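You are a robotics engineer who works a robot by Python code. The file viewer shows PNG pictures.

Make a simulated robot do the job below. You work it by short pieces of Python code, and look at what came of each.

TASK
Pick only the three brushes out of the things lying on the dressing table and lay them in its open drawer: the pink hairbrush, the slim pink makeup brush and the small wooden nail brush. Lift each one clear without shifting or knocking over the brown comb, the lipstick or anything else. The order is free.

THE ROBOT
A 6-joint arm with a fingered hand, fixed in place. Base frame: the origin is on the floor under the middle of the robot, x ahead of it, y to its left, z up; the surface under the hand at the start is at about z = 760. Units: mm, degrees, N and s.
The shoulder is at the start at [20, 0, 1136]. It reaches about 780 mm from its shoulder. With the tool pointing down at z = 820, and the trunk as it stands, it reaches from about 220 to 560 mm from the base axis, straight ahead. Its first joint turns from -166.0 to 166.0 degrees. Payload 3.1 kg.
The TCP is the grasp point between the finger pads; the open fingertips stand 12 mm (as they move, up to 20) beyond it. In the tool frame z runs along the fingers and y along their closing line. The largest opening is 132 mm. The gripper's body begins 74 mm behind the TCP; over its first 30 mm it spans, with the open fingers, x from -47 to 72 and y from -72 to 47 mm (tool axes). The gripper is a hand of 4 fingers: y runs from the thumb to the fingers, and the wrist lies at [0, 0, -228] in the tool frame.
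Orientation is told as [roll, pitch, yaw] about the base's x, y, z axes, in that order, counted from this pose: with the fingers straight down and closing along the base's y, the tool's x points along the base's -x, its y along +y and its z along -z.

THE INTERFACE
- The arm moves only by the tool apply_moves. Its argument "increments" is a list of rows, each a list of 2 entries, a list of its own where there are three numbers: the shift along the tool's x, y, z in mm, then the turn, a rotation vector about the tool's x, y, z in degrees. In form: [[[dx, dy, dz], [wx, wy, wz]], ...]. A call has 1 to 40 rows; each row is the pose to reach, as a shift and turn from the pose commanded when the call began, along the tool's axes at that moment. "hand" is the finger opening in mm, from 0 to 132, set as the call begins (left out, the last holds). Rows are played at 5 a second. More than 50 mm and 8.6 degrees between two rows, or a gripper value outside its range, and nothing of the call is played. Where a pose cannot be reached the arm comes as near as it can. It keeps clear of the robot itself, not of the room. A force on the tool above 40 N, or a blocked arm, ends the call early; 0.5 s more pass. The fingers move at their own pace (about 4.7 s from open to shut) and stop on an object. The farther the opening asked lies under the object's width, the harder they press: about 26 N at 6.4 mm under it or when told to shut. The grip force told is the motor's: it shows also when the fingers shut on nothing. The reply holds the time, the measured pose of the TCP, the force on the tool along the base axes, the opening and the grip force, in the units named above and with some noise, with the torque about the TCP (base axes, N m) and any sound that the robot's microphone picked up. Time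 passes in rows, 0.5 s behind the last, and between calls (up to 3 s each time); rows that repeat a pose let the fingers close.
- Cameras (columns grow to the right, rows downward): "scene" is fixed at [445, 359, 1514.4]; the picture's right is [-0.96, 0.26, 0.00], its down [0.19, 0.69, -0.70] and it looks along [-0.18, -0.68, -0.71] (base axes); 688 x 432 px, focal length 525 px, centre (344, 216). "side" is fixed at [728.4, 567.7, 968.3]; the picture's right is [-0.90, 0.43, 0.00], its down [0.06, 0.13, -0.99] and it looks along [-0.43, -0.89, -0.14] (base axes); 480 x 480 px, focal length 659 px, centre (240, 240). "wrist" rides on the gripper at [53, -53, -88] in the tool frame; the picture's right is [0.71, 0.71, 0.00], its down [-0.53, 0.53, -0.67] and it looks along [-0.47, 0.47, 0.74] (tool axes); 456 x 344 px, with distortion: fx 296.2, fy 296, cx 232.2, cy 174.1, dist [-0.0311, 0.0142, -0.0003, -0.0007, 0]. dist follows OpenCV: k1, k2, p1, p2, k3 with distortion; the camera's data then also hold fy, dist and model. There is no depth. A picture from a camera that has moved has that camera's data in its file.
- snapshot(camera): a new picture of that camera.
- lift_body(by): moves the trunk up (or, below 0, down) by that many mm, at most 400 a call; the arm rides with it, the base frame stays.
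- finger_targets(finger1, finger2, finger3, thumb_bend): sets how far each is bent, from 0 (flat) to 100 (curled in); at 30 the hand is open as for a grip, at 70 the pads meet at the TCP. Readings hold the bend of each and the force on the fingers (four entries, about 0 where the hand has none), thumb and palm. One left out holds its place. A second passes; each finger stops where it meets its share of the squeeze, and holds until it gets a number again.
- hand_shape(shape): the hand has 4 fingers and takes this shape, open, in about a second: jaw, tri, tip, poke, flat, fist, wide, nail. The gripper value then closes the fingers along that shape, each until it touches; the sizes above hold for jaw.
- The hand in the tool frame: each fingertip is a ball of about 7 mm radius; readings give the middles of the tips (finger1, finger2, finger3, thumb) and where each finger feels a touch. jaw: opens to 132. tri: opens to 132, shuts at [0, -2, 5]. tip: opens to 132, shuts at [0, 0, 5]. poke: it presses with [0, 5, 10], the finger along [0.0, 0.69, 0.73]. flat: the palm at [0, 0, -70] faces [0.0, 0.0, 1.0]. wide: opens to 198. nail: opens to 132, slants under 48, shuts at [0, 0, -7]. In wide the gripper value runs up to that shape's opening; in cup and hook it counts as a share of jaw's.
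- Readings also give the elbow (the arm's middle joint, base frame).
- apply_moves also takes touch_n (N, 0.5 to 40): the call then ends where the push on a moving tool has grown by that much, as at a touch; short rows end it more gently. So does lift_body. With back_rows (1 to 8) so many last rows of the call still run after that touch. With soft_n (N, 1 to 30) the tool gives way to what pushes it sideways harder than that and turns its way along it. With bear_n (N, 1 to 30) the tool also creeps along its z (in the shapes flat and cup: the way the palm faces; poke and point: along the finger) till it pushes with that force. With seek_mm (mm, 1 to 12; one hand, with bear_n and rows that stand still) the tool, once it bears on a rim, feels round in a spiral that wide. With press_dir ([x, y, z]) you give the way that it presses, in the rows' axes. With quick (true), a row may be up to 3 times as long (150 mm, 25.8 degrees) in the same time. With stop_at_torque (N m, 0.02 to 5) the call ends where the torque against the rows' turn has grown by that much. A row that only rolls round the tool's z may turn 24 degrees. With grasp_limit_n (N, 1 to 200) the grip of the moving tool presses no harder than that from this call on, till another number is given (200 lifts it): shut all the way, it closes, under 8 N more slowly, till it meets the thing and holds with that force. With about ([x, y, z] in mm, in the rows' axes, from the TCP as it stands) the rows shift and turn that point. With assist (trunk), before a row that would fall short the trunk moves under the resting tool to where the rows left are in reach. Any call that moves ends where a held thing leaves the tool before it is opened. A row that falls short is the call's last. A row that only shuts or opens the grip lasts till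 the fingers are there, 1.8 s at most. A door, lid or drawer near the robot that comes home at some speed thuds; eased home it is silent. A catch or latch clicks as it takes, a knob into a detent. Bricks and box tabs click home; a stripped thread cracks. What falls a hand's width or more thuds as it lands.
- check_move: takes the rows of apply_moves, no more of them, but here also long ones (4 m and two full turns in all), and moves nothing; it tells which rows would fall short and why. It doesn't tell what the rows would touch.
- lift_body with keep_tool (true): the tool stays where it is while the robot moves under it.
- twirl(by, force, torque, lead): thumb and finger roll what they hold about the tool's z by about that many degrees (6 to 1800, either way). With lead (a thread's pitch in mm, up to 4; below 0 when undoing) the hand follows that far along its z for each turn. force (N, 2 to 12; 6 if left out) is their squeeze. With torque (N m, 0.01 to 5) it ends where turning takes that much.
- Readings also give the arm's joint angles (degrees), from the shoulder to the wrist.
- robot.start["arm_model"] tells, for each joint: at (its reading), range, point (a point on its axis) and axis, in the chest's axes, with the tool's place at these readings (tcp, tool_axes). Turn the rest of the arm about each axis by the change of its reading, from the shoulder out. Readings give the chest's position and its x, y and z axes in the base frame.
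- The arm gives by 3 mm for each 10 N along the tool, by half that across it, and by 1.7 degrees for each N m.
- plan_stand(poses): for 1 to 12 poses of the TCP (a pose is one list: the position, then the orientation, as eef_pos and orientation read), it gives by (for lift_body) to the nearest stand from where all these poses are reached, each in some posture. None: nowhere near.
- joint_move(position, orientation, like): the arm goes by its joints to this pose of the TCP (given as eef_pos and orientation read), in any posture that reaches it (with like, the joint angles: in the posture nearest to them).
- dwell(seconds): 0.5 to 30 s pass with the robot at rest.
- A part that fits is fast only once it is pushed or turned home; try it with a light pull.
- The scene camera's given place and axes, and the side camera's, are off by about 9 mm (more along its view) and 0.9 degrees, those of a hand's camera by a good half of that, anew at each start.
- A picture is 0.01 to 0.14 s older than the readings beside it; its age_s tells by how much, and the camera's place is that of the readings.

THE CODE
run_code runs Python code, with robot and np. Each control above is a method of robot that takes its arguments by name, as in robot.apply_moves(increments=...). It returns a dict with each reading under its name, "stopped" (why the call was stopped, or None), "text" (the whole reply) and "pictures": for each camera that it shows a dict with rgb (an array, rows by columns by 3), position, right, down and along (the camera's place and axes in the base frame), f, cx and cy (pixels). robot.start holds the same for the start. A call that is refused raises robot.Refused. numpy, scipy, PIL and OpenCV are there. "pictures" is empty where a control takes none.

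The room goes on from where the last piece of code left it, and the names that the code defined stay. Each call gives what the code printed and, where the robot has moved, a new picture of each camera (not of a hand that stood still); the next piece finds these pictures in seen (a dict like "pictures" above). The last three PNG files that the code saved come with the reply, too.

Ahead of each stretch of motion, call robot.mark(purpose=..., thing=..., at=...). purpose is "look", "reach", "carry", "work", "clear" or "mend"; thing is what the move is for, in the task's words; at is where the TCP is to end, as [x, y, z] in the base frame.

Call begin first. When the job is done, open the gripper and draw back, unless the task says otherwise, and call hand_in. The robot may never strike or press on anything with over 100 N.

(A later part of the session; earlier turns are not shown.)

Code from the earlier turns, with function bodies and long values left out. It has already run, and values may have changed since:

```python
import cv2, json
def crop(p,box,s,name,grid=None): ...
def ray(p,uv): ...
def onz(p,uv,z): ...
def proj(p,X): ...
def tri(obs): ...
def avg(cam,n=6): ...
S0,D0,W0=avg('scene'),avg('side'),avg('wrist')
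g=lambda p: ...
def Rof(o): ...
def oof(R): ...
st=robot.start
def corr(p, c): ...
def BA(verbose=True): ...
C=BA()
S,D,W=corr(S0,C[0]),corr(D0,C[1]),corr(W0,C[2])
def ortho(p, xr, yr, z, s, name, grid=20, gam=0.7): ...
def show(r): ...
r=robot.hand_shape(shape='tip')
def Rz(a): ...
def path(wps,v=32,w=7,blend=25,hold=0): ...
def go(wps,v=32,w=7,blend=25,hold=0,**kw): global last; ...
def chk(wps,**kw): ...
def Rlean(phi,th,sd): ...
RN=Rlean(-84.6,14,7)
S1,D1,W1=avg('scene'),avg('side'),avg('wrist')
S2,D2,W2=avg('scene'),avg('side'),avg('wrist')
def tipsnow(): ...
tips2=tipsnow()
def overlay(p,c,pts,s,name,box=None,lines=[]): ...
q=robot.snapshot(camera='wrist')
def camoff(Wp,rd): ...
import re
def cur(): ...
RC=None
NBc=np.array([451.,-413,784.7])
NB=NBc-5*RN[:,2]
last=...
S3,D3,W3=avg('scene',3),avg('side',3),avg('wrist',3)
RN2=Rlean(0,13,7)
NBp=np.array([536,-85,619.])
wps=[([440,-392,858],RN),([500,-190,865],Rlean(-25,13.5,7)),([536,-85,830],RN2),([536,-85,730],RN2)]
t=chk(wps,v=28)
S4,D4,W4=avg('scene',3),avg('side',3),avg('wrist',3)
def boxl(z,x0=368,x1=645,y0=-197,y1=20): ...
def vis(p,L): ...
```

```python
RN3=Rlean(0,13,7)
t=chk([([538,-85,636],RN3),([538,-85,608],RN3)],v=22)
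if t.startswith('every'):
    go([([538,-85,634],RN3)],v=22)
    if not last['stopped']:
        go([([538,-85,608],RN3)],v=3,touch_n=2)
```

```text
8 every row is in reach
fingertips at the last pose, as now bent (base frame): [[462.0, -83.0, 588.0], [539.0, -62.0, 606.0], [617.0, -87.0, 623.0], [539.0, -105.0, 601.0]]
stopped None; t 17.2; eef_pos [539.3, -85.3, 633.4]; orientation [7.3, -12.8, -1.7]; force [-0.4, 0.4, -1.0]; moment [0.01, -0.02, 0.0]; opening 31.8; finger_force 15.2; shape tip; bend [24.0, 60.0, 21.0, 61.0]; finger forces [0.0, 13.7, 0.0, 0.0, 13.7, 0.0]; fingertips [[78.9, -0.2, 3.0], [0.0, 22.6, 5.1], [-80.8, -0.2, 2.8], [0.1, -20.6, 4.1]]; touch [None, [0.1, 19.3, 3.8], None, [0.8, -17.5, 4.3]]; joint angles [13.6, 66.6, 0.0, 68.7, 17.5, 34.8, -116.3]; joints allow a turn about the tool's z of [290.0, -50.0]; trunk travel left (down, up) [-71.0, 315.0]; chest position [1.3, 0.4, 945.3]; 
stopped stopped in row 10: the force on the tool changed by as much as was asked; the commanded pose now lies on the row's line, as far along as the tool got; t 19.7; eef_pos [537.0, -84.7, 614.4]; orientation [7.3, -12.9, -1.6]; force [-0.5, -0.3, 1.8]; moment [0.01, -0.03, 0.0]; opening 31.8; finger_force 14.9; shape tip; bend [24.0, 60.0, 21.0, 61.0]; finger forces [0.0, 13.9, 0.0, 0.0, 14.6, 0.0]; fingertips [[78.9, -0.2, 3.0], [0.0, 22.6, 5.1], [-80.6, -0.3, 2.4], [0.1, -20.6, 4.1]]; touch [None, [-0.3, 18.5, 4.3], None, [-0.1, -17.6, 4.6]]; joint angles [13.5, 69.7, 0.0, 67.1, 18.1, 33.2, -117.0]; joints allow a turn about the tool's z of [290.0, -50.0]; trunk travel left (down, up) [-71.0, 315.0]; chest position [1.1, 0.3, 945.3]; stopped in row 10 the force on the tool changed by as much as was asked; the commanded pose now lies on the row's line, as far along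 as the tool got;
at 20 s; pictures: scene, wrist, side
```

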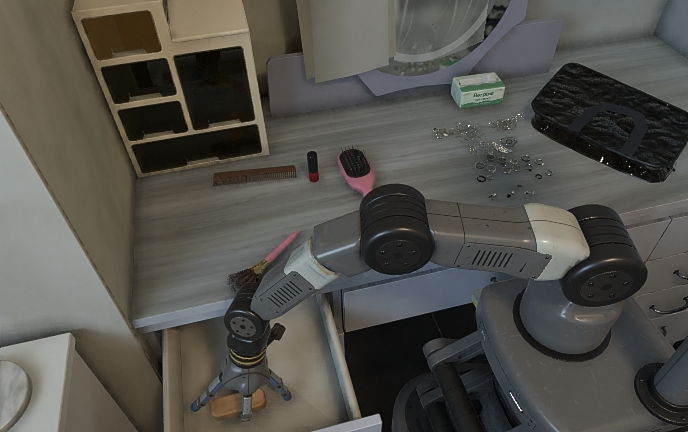

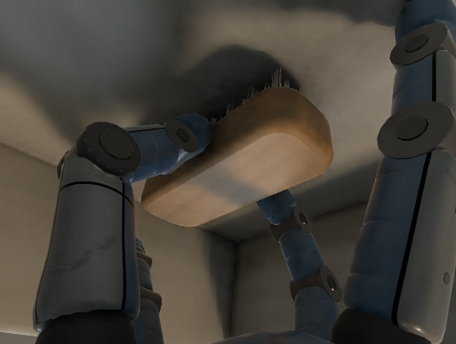

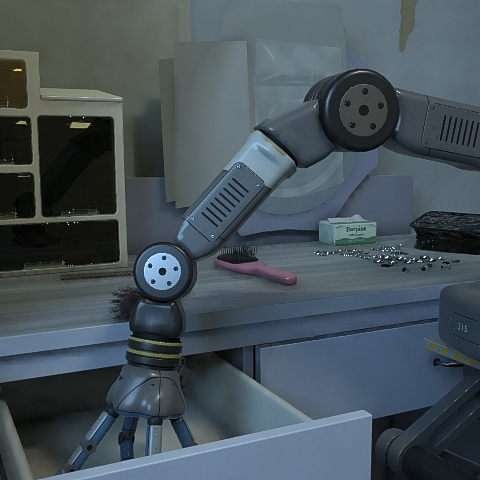

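```python
W5=avg('wrist',4)
robot.mark(purpose='clear',thing='small wooden nail brush',at=[515,-95,800])
last=robot.apply_moves(increments=[[[0,0,0],[0,0,0]]],hand=54); show(last)
RM=Rof([0,0,-2.5])
go([([534,-85,680],RN3),([515,-95,800],RM)])
if not last['stopped']:
    robot.mark(purpose='reach',thing='slim pink makeup brush',at=[441,-258,777])
    last=robot.hand_shape(shape='jaw'); show(last)
S6,D6,W6=avg('scene',4),avg('side',4),avg('wrist',4)
overlay(W5,np.zeros(6),[],3,'a.png',lines=[vis(W5,boxl(585)),vis(W5,boxl(678))])
overlay(W6,np.zeros(6),[],3,'b.png',lines=[vis(W6,boxl(585)),vis(W6,boxl(678))])
ortho(corr(S6,C[0]),(340,680),(-220,0),618.5,3,'c.png')
def inplane(p,uv,pos,R):
    o,d=ray(p,uv); o=R.T@(o-pos); d=R.T@d; return (o-d*o[0]/d[0]).round(1)
print([inplane(D,uv,np.array([449.7,-411.8,789.2]),RN) for uv in [(106,270.5),(100,262),(96,244.5),(109,221)]])
print([inplane(D,uv,np.array([440.5,-395.6,843]),RN) for uv in [(106.5,235.3),(100.5,226.5),(99.5,207.5),(115,184)]])
```

```text
stopped None; t 21.2; eef_pos [537.0, -84.5, 614.1]; orientation [7.3, -12.9, -1.7]; force [-0.8, 0.1, 0.1]; mean force [-0.09, -0.3, 0.21]; moment [0.03, 0.02, -0.02]; opening 53.8; finger_force 0.0; shape tip; bend [8.0, 54.0, 7.0, 54.0]; finger forces [0.1, 0.0, 0.0, 0.1, 0.0, 0.1]; fingertips [[92.7, -0.1, -6.7], [-0.2, 34.2, 5.6], [-94.6, 0.1, -7.8], [-0.4, -34.1, 4.9]]; joint angles [13.5, 69.7, 0.0, 67.1, 18.2, 33.3, -117.1]; joints allow a turn about the tool's z of [290.0, -50.0]; trunk travel left (down, up) [-71.0, 315.0]; chest position [1.2, 0.4, 945.3]; 
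stopped None; t 23.3; eef_pos [514.0, -93.7, 800.1]; orientation [-0.4, 0.0, -2.5]; force [-0.5, -1.4, -0.1]; moment [-0.02, -0.02, -0.02]; opening 53.8; finger_force 0.0; shape tip; bend [7.0, 54.0, 6.0, 54.0]; finger forces [0.0, 0.1, 0.0, 0.0, 0.1, 0.0]; fingertips [[92.7, -0.1, -6.7], [-0.2, 34.2, 5.6], [-94.6, 0.1, -7.8], [-0.4, -34.1, 4.9]]; joint angles [10.6, 51.6, 0.0, 58.6, -0.4, 69.8, -97.9]; joints allow a turn about the tool's z of [270.0, -70.0]; trunk travel left (down, up) [-71.0, 315.0]; chest position [1.2, 0.5, 945.3]; 
stopped None; t 24.2; eef_pos [513.7, -94.0, 799.9]; orientation [-0.4, 0.0, -2.5]; force [0.7, 0.0, 0.1]; moment [-0.01, -0.04, 0.03]; opening 131.4; finger_force 0.1; shape jaw; bend [30.0, 30.0, 31.0, 31.0]; finger forces [0.0, 0.1, 0.0, 0.0, 0.0, 0.0]; fingertips [[72.0, -0.5, 6.8], [0.2, 72.3, 6.0], [-72.1, -0.7, 6.0], [1.0, -72.1, 5.8]]; joint angles [10.6, 51.5, 0.0, 58.7, -0.3, 69.7, -98.0]; trunk travel left (down, up) [-71.0, 315.0]; chest position [1.2, 0.4, 945.3]; 
[array([ 0. , 24.5,  7.2]), array([-0. , 36.4, -6.4]), array([  0. ,  47.3, -34.1]), array([  0. ,  33.8, -71.9])]
[array([ 0. , 36. ,  6.3]), array([ 0. , 47.5, -6.9]), array([  0. ,  54. , -35.7]), array([  0. ,  37.1, -72.8])]
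at 24 s; pictures: scene, wrist, side, a.png, b.png, c.png
```

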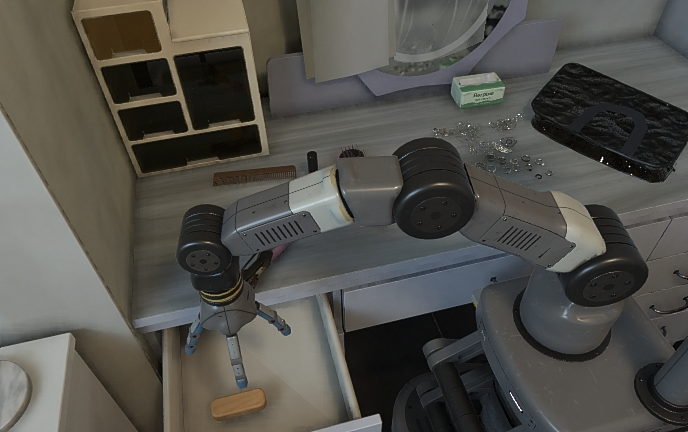

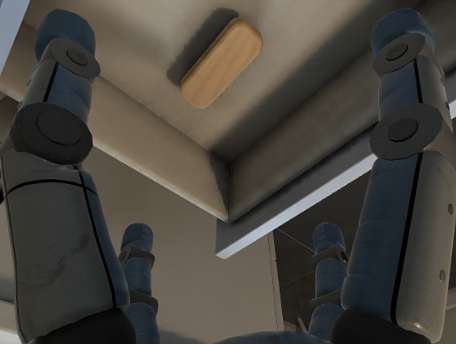

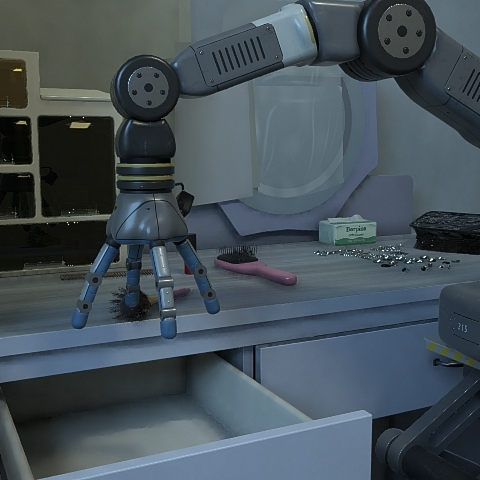

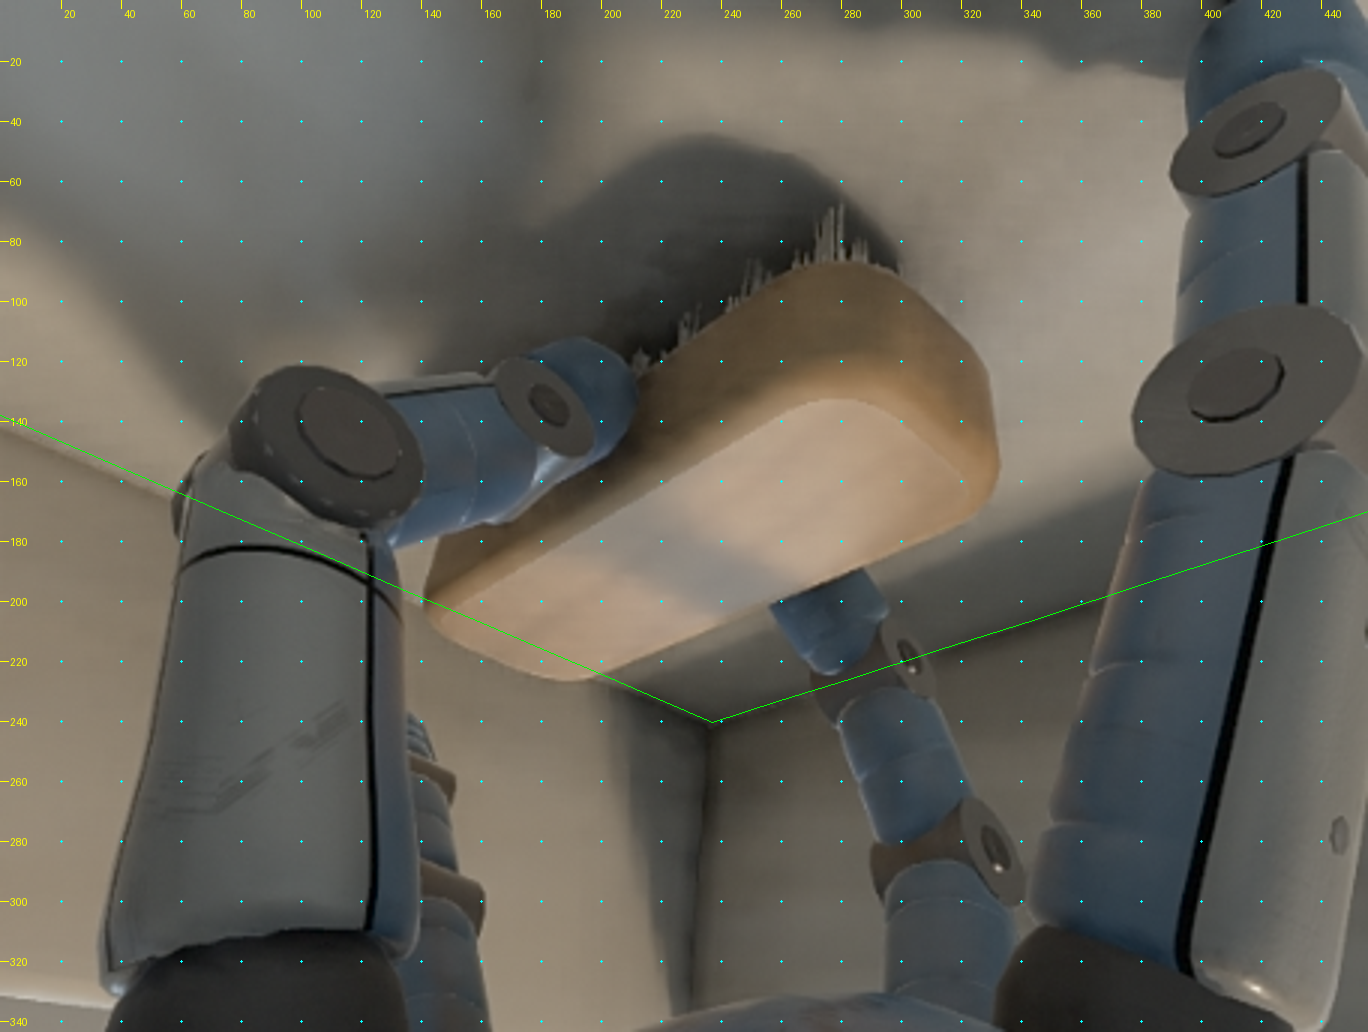

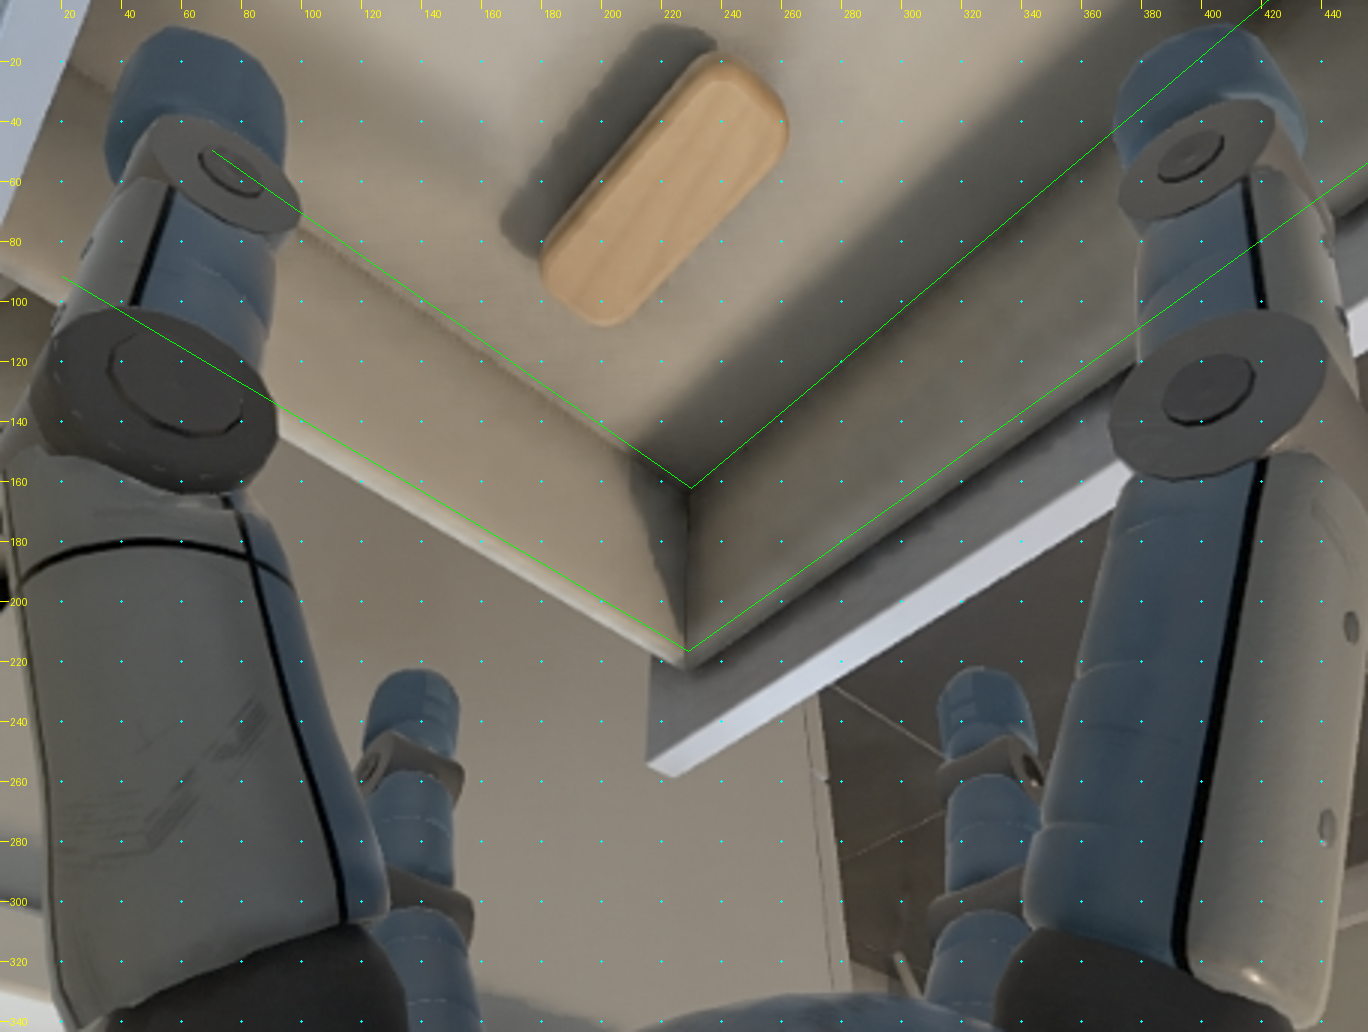

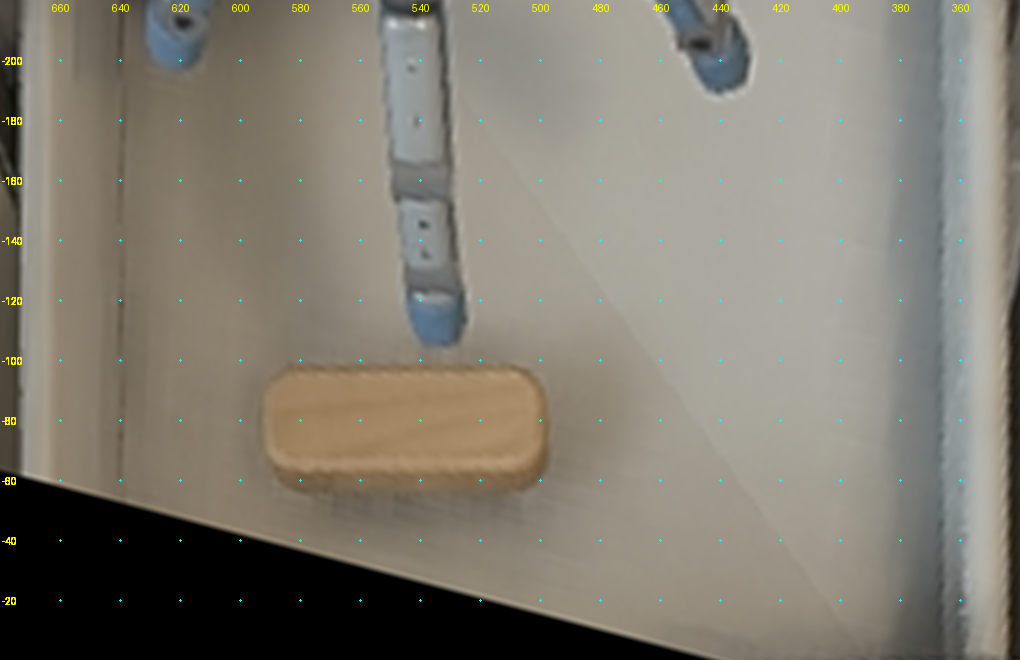

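```python
go([([508,-105,845],RM),([445,-250,848],RM),([441,-258,825],RM)],v=24,hand=48)
S7,D7,W7=avg('scene',4),avg('side',4),avg('wrist',4)
mk=[np.array(x) for x in ([378.5,-315,765],[449,-250.4,773.7],[496,-209,779])]
p,R=cur(); tp=p+np.array(last['fingertips'])@R.T
overlay(W7,np.zeros(6),list(tp)+mk,3,'a.png',lines=[np.linspace(mk[0]*.6+mk[1]*.4,mk[2],8)])
overlay(S7,C[0],list(tp)+mk,6,'b.png',box=(200,180,340,310))
overlay(D7,C[1],list(tp)+mk,6,'c.png',box=(90,210,230,330))
```

```text
stopped None; t 27.1; eef_pos [440.0, -261.2, 823.0]; orientation [0.1, -0.1, -2.5]; force [-0.5, 0.1, 0.2]; moment [0.02, 0.0, 0.0]; opening 48.0; finger_force 0.1; shape jaw; bend [56.0, 55.0, 56.0, 55.0]; finger forces [0.0, 0.0, 0.1, 0.1, 0.1, 0.1]; fingertips [[30.1, -0.3, 4.9], [0.0, 30.9, 4.9], [-29.7, -0.5, 5.1], [0.3, -31.1, 4.4]]; joint angles [31.9, 47.8, 0.0, 60.6, 0.2, 71.6, -119.4]; joints allow a turn about the tool's z of [290.0, -50.0]; trunk travel left (down, up) [-71.0, 315.0]; chest position [1.0, 0.0, 945.3];
at 27 s; pictures: scene, wrist, side, a.png, b.png, c.png
```

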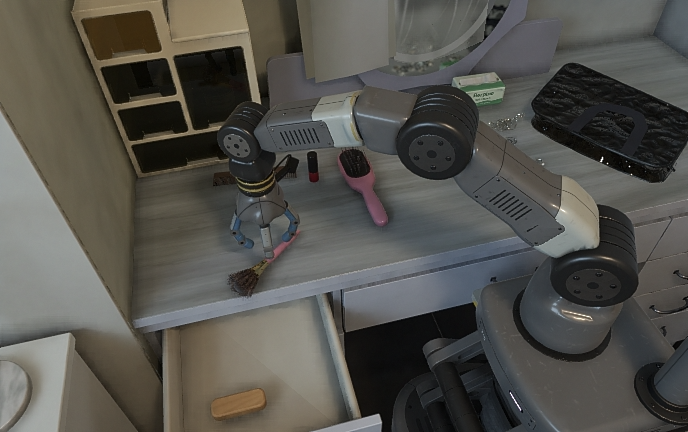

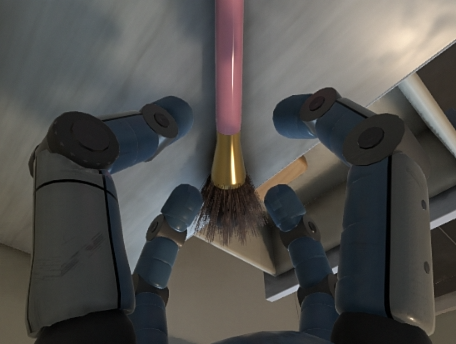

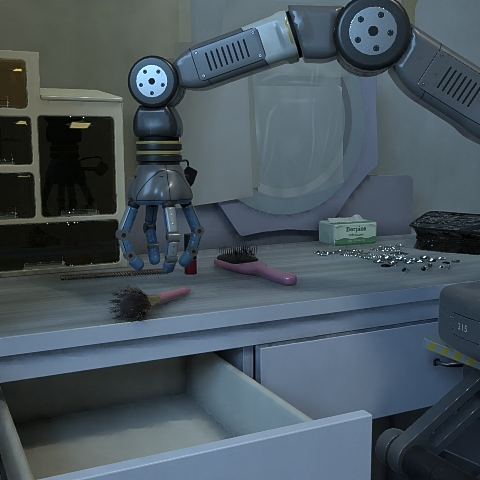

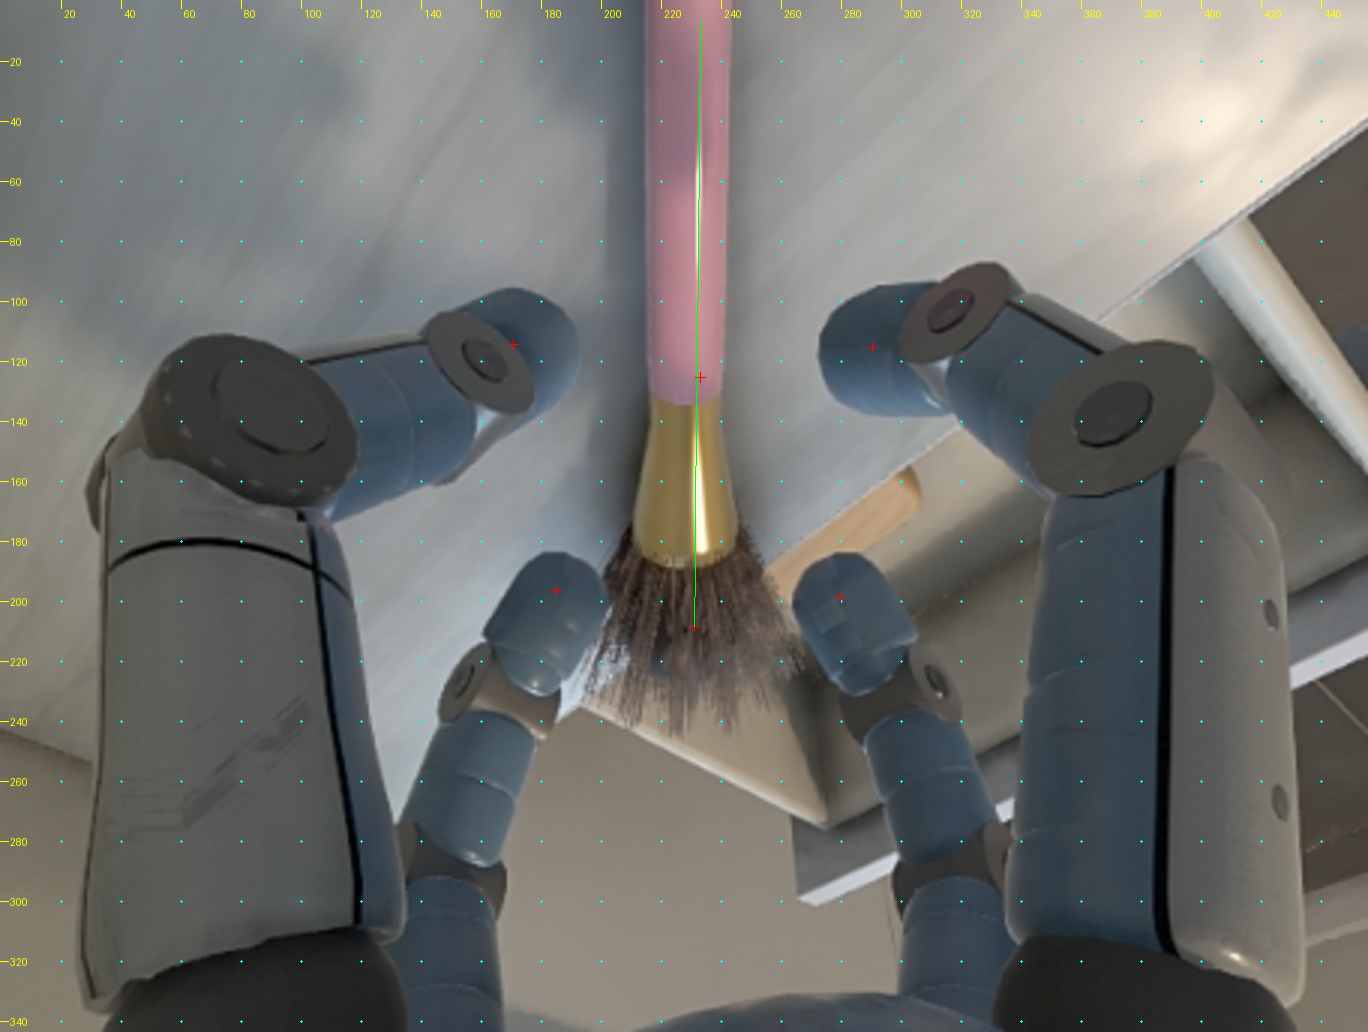

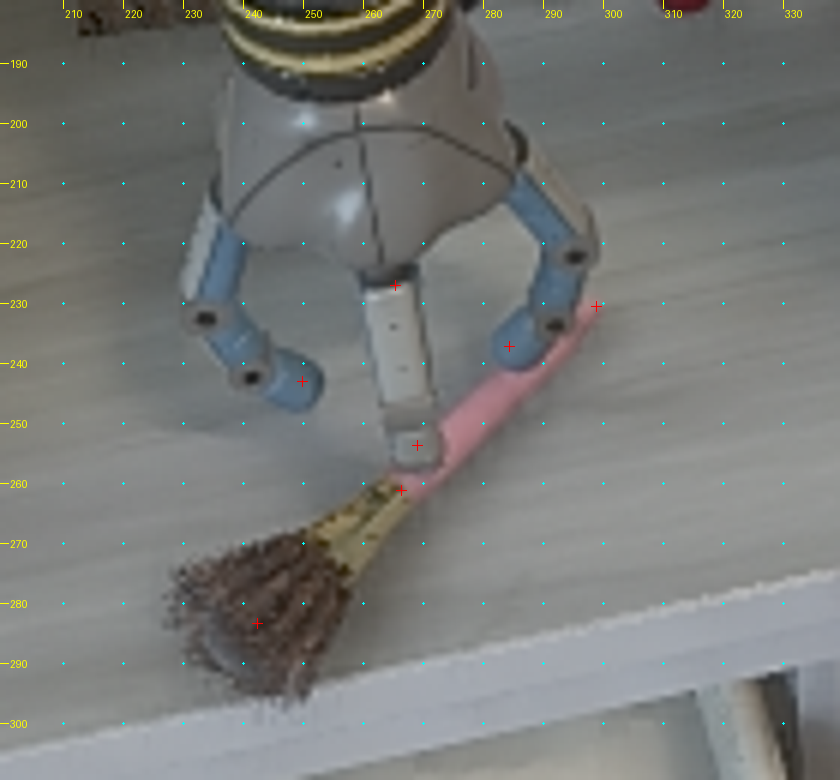

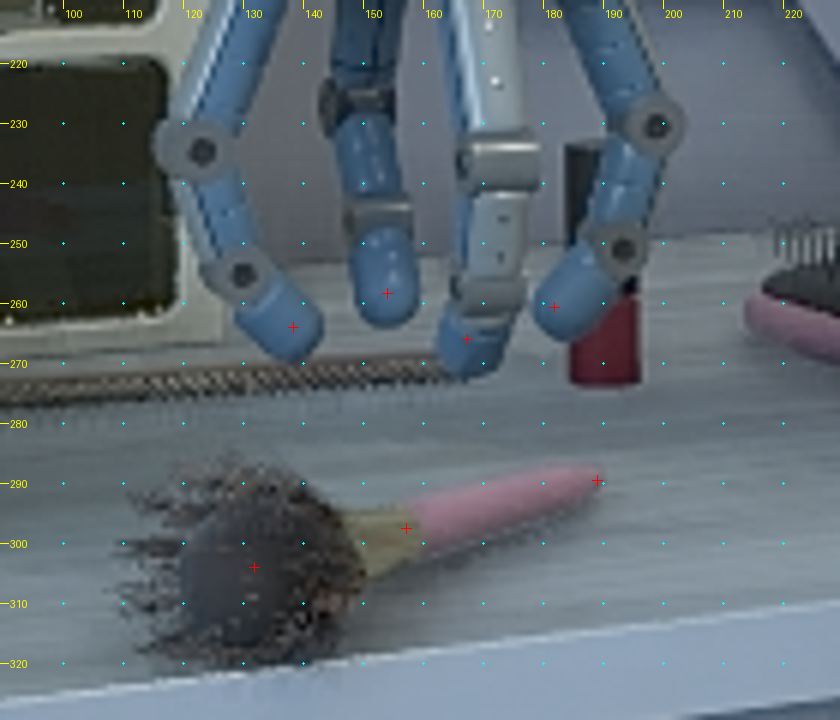

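```python
p,R=cur(); print(p, onz(W7,(228.3,100),773),onz(W7,(229,20),770))
MK=np.array([441.5,-259.3,776])
go([(MK,RM)],v=14)
if not last['stopped']:
    last=robot.apply_moves(increments=[[[0,0,0],[0,0,0]]],hand=12,grasp_limit_n=15); show(last)
S8,D8,W8=avg('scene',3),avg('side',3),avg('wrist',3)
overlay(D8,C[1],list(tipsnow())+mk,6,'c.png',box=(90,230,230,330))
```

```text
[ 440.68 -258.77  823.83] [ 439.62 -262.2   773.  ] [ 411.6 -287.   770. ]
stopped None; t 28.5; eef_pos [441.5, -258.8, 776.2]; orientation [0.1, -0.1, -2.5]; force [-0.5, 0.8, 0.1]; moment [0.0, -0.02, -0.01]; opening 48.0; finger_force 0.1; shape jaw; bend [56.0, 55.0, 56.0, 55.0]; finger forces [0.1, 0.0, 0.0, 0.0, 0.0, 0.0]; fingertips [[30.1, -0.3, 4.9], [0.0, 30.9, 4.9], [-29.7, -0.5, 5.1], [0.3, -31.1, 4.4]]; joint angles [31.7, 51.5, 0.0, 64.1, 0.2, 64.4, -119.3]; joints allow a turn about the tool's z of [290.0, -50.0]; trunk travel left (down, up) [-71.0, 315.0]; chest position [1.0, 0.0, 945.3]; 
stopped None; t 30.0; eef_pos [441.3, -258.7, 776.4]; orientation [0.1, -0.1, -2.5]; force [0.4, 0.5, -0.6]; mean force [-0.1, -0.19, 0.1]; moment [-0.02, -0.01, 0.01]; opening 20.9; finger_force 14.7; shape jaw; bend [65.0, 66.0, 66.0, 64.0]; finger forces [13.5, 12.9, 12.0, 0.0, 14.3, 0.0]; fingertips [[15.3, 0.0, 4.2], [-0.6, 14.2, 4.1], [-15.0, -0.1, 4.4], [0.2, -14.6, 4.1]]; touch [[13.6, -2.6, 4.1], [-1.7, 11.9, 2.9], [-12.3, 3.6, 2.9], [3.7, -11.9, 4.3]]; joint angles [31.7, 51.4, 0.0, 64.2, 0.1, 64.4, -119.2]; joints allow a turn about the tool's z of [290.0, -50.0]; trunk travel left (down, up) [-71.0, 315.0]; chest position [1.0, 0.0, 945.3];
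at 30 s; pictures: scene, wrist, side, c.png
```

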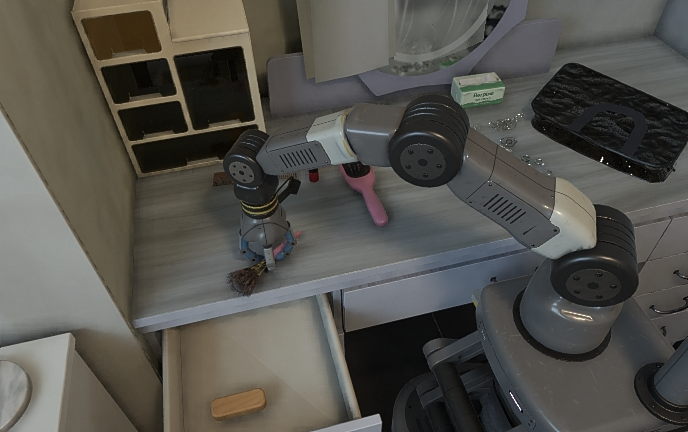

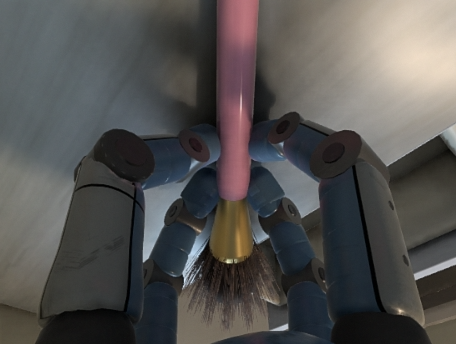

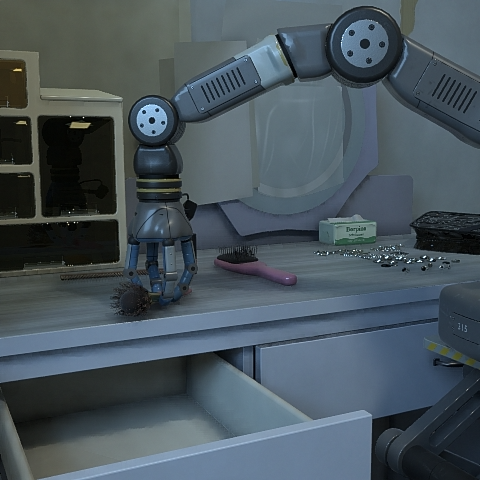

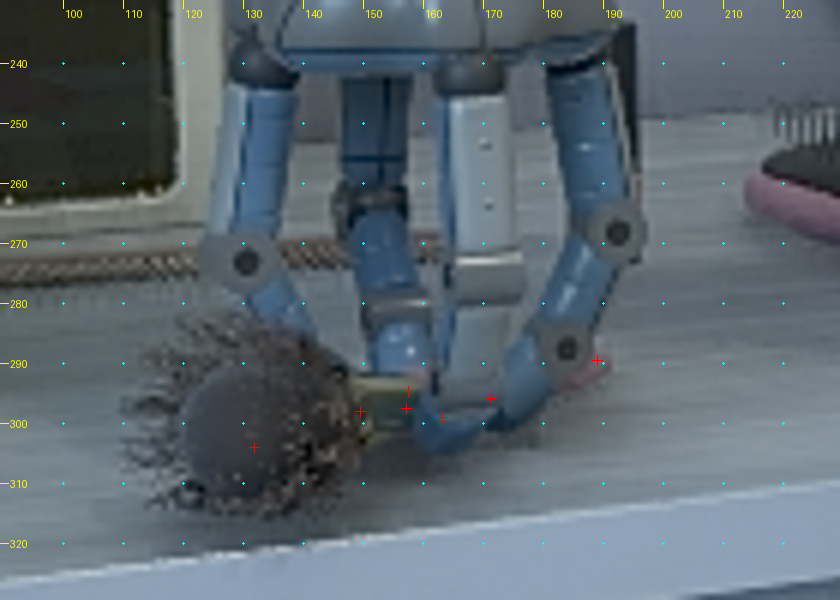

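```python
def handpts(op):
    rt=op/2+7
    ch=[(rt,5,7.5),(rt+12,-8,8),(47+(rt-24)*.55,-35,10),(33,-73,11)]
    out=[]
    for ang in (0,90,180,270):
        c,s=np.cos(np.radians(ang)),np.sin(np.radians(ang))
        for A,B in zip(ch,ch[1:]):
            for q in np.linspace(A,B,4): out.append([q[0]*c,q[0]*s,q[1],q[2]])
    for ang in range(0,360,30):
        c,s=np.cos(np.radians(ang)),np.sin(np.radians(ang))
        out+= [[33*c,33*s,-80,11],[22*c,22*s,-110,11],[20*c,20*s,-140,11],[25*c,25*s,-170,11]]
    out+=[[57,-57,-94,18],[40,-40,-110,12]]
    return np.array(out)
def dbox(P,lo,hi,rr=0):
    lo=np.array(lo)+[rr,rr,0];hi=np.array(hi)-[rr,rr,0]
    d=np.maximum(lo-P,P-hi); dxy=np.linalg.norm(np.maximum(d[:,:2],0),axis=1)+np.minimum(d[:,:2].max(1),0)-rr
    e=np.stack([dxy,d[:,2]],1); return np.linalg.norm(np.maximum(e,0),axis=1)+np.minimum(e.max(1),0)
OBS={'right':([200,-400,500],[365,100,680],0),'left':([646,-400,500],[800,100,680],0),'front':([200,20,500],[800,200,680],0),'panel':([200,32,500],[800,200,702],0),'table':([0,-600,690],[800,-197,760],0),'nail':([498,-99,500],[593,-64,619],10)}
def clear(pts,pos,R,sph=None,ups=(0,)):
    res={}
    P=np.concatenate([pts[:,:3]@R.T+pos+[0,0,u] for u in ups]); rad=np.tile(pts[:,3],len(ups))
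    for k,(lo,hi,rr) in OBS.items(): res[k]=round(float((dbox(P,lo,hi,rr)-rad).min()),1)
    if sph is not None: res['sph']=round(float((np.linalg.norm(P[:,None]-sph[None,:,:3],axis=2)-rad[:,None]-sph[None,:,3]).min()),1)
    return res
u=np.array([-.707,.707,0])
mkp=np.array([list(u*s+[0,0,3.5-s*.09])+[rr] for s,rr in [(-82,4),(-60,6),(-30,7),(0,7),(25,9),(42,11),(58,18),(75,27)]])
allp=np.concatenate([handpts(34),mkp]); best=[]
for d in range(0,46,5):
    for x in range(440,495,3):
        for y in range(-60,-26,2):
            c=clear(allp,np.array([x,y,601.]),Rof([0,0,d-45])); c['lane']=y-85*np.sin(np.radians(d))-4+103
            best.append((min(c.values()),d,x,y,c))
best.sort(key=lambda b:-b[0])
for b in best[:5]: print(b)
_,dM,xM,yM,_=best[0]
robot.mark(purpose='carry',thing='slim pink makeup brush',at=[xM,yM,601])
go([([442,-256,822],RM)],v=16)
D9,W9=avg('side',3),avg('wrist',3)
overlay(D9,C[1],list(tipsnow()),6,'c.png',box=(90,200,230,330))
```

```text
(4.0, 20, 458, -38, {'right': 4.9, 'left': 90.5, 'front': 5.4, 'panel': 17.4, 'table': 113.4, 'nail': 4.0, 'lane': np.float64(31.928287817318164)})
(3.8, 0, 464, -28, {'right': 5.7, 'left': 80.0, 'front': 4.8, 'panel': 16.8, 'table': 126.4, 'nail': 3.8, 'lane': np.float64(71.0)})
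(3.7, 5, 461, -30, {'right': 3.7, 'left': 83.3, 'front': 4.0, 'panel': 16.0, 'table': 123.8, 'nail': 4.5, 'lane': np.float64(61.591761866449055)})
(3.5, 0, 461, -30, {'right': 3.5, 'left': 83.0, 'front': 6.8, 'panel': 18.8, 'table': 124.4, 'nail': 4.4, 'lane': np.float64(69.0)})
(3.5, 0, 461, -28, {'right': 3.5, 'left': 83.0, 'front': 4.8, 'panel': 16.8, 'table': 126.4, 'nail': 5.5, 'lane': np.float64(71.0)})
stopped stopped in row 4: the held thing left the tool; the commanded pose is now the measured one; t 31.1; eef_pos [442.3, -256.1, 810.3]; orientation [0.1, -0.2, -2.5]; force [-0.3, -0.5, 0.1]; moment [-0.04, 0.0, -0.03]; opening 15.3; finger_force 7.9; shape jaw; bend [70.0, 71.0, 71.0, 66.0]; finger forces [0.0, 0.1, 0.1, 0.0, 0.0, 0.1]; fingertips [[8.7, -0.4, 1.5], [0.1, 8.2, 2.4], [-7.3, 0.1, 2.3], [0.0, -10.1, 2.7]]; joint angles [31.5, 48.4, 0.0, 62.3, 0.2, 69.2, -119.1]; joints allow a turn about the tool's z of [290.0, -50.0]; trunk travel left (down, up) [-71.0, 315.0]; chest position [1.0, 0.0, 945.3]; stopped in row 4 the held thing left the tool; the commanded pose is now the measured one;
at 31 s; pictures: scene, wrist, side, c.png
```

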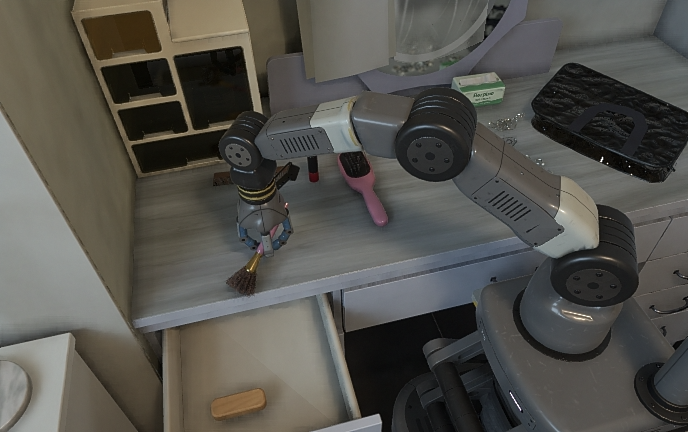

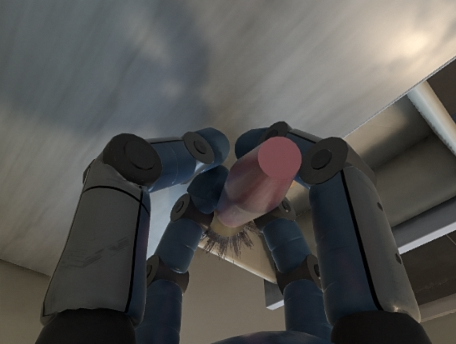

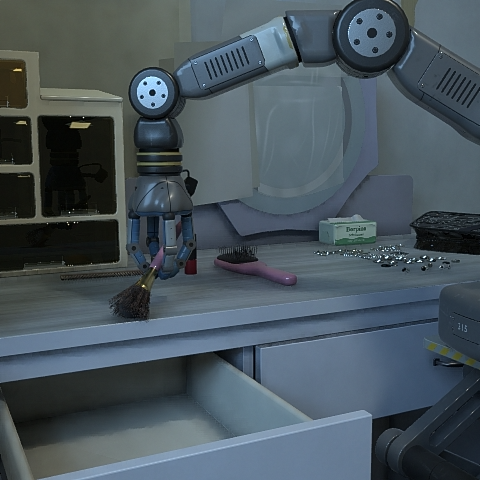

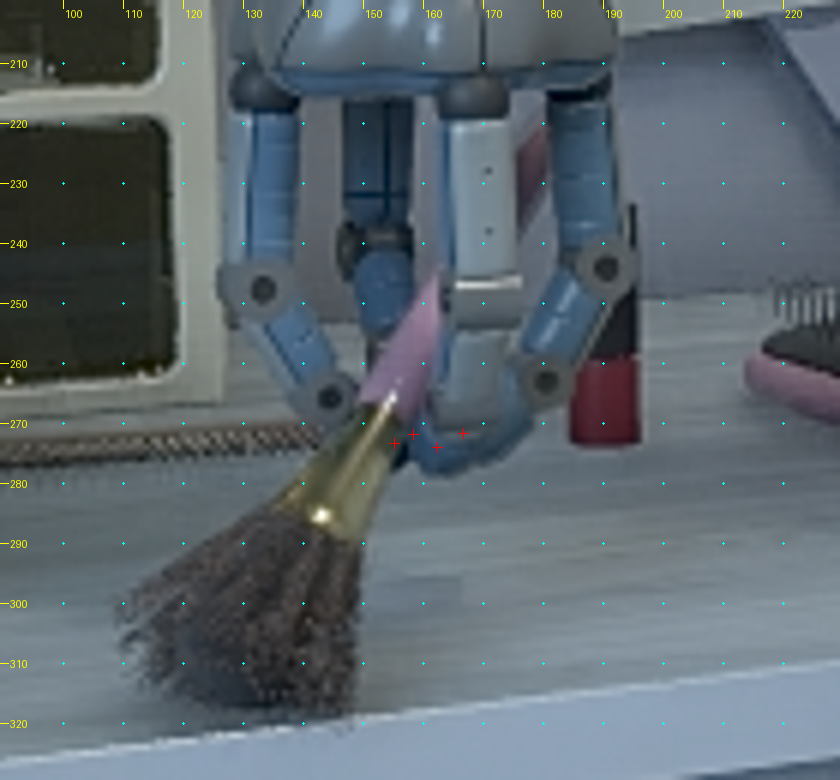

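```python
S9=avg('scene',4)
overlay(S9,C[0],list(tipsnow()),8,'b.png',box=(210,185,320,305))
print('head',tri([(S,(241,283)),(D,(131,304))]))
print('fer start',tri([(S,(257.5,254)),(D,(154,268))]))
print('fer end',tri([(S,(250,270)),(D,(142,286.5))]))
print('end',tri([(S,(287,204.5)),(W9,(280,158))]))
print(tipsnow())
```

```text
head (array([ 497.5, -210. ,  779.3]), [0.8, 0.8])
fer start (array([ 459.9, -233. ,  817.6]), [1.4, 1.4])
fer end (array([ 479. , -219.7,  797.3]), [0.2, 0.2])
end (array([ 397.6, -287.5,  867.7]), [1.8, 1.8])
[[ 432.69 -257.24  805.7 ]
 [ 441.66 -249.02  804.84]
 [ 448.7  -257.44  804.95]
 [ 440.96 -267.31  804.51]]
at 31 s; pictures: scene, wrist, side, b.png
```

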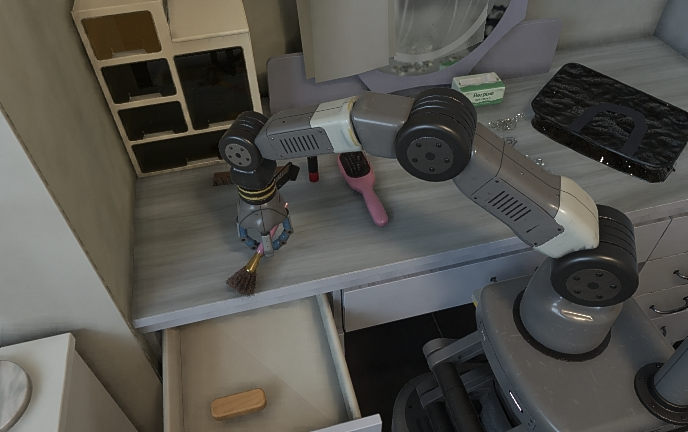

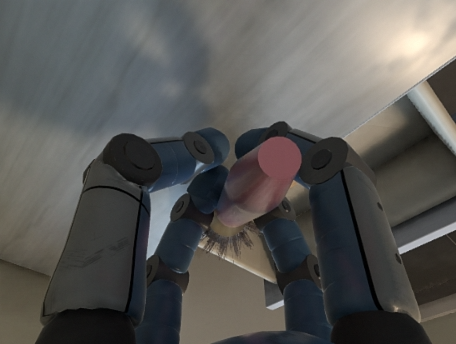

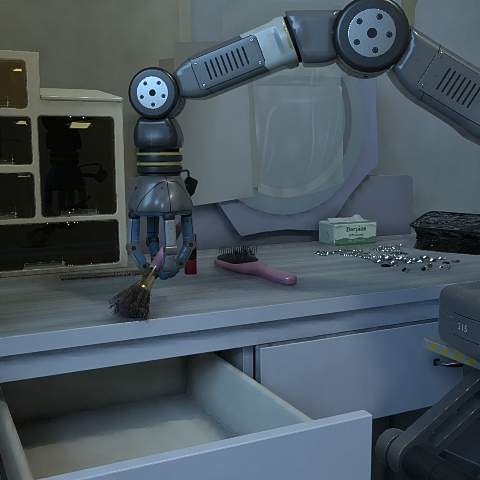

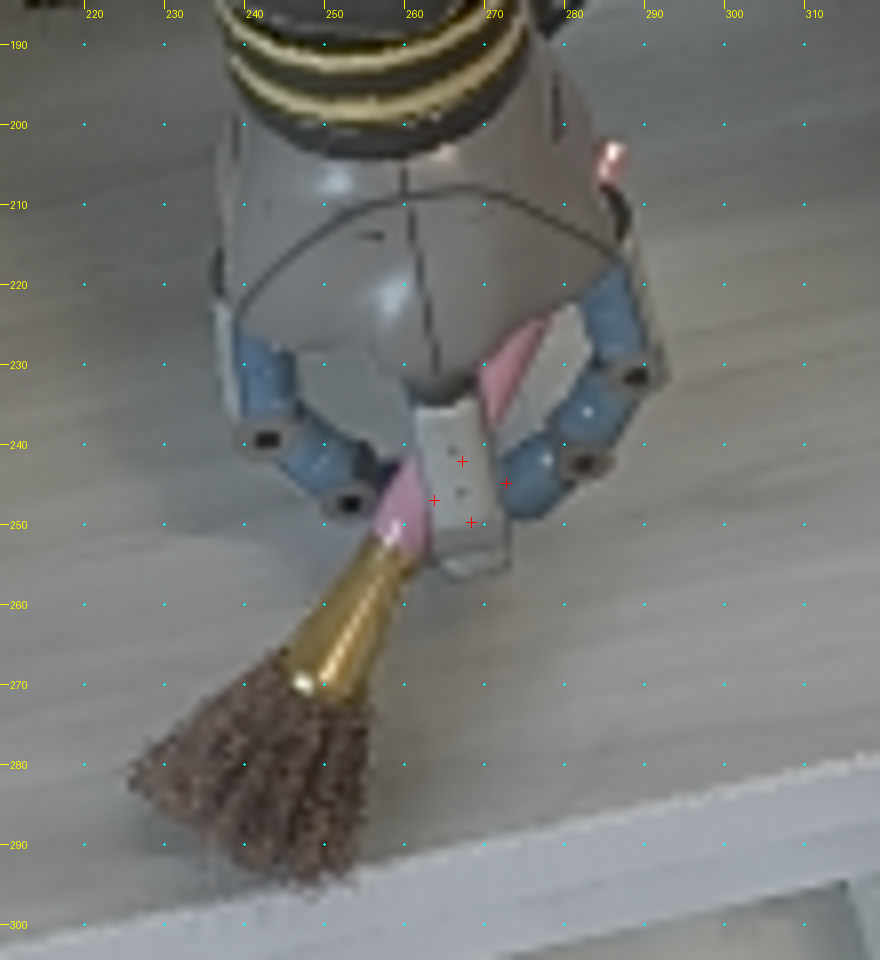

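```python
p,R=cur(); ax=np.array([np.cos(np.radians(41)),np.sin(np.radians(41)),0])
tgt=p-18*ax; tgt[2]=775.5
mid=p-11*ax; mid[2]=793
robot.mark(purpose='mend',thing='slim pink makeup brush',at=tgt.round(1).tolist())
go([(mid,RM),(tgt,RM)],v=6,blend=8,touch_n=4)
Sa,Da=avg('scene',3),avg('side',3)
overlay(Sa,C[0],list(tipsnow()),8,'b.png',box=(210,185,320,305))
overlay(Da,C[1],list(tipsnow()),6,'c.png',box=(90,200,230,330))
```

```text
stopped None; t 33.4; eef_pos [427.3, -269.1, 777.8]; orientation [0.1, -0.2, -2.5]; force [-0.2, -1.2, 0.3]; moment [0.02, 0.01, 0.01]; opening 12.4; finger_force 0.1; shape jaw; bend [67.0, 66.0, 66.0, 66.0]; finger forces [0.0, 0.2, 0.1, 0.0, 0.0, 0.0]; fingertips [[13.1, 0.2, 5.4], [0.2, 13.1, 4.7], [-13.2, 0.2, 4.9], [-0.1, -12.8, 5.2]]; joint angles [33.6, 49.6, 0.0, 67.1, 0.2, 63.3, -121.2]; joints allow a turn about the tool's z of [290.0, -50.0]; trunk travel left (down, up) [-71.0, 315.0]; chest position [1.0, 0.0, 945.3];
at 33 s; pictures: scene, wrist, side, b.png, c.png
```

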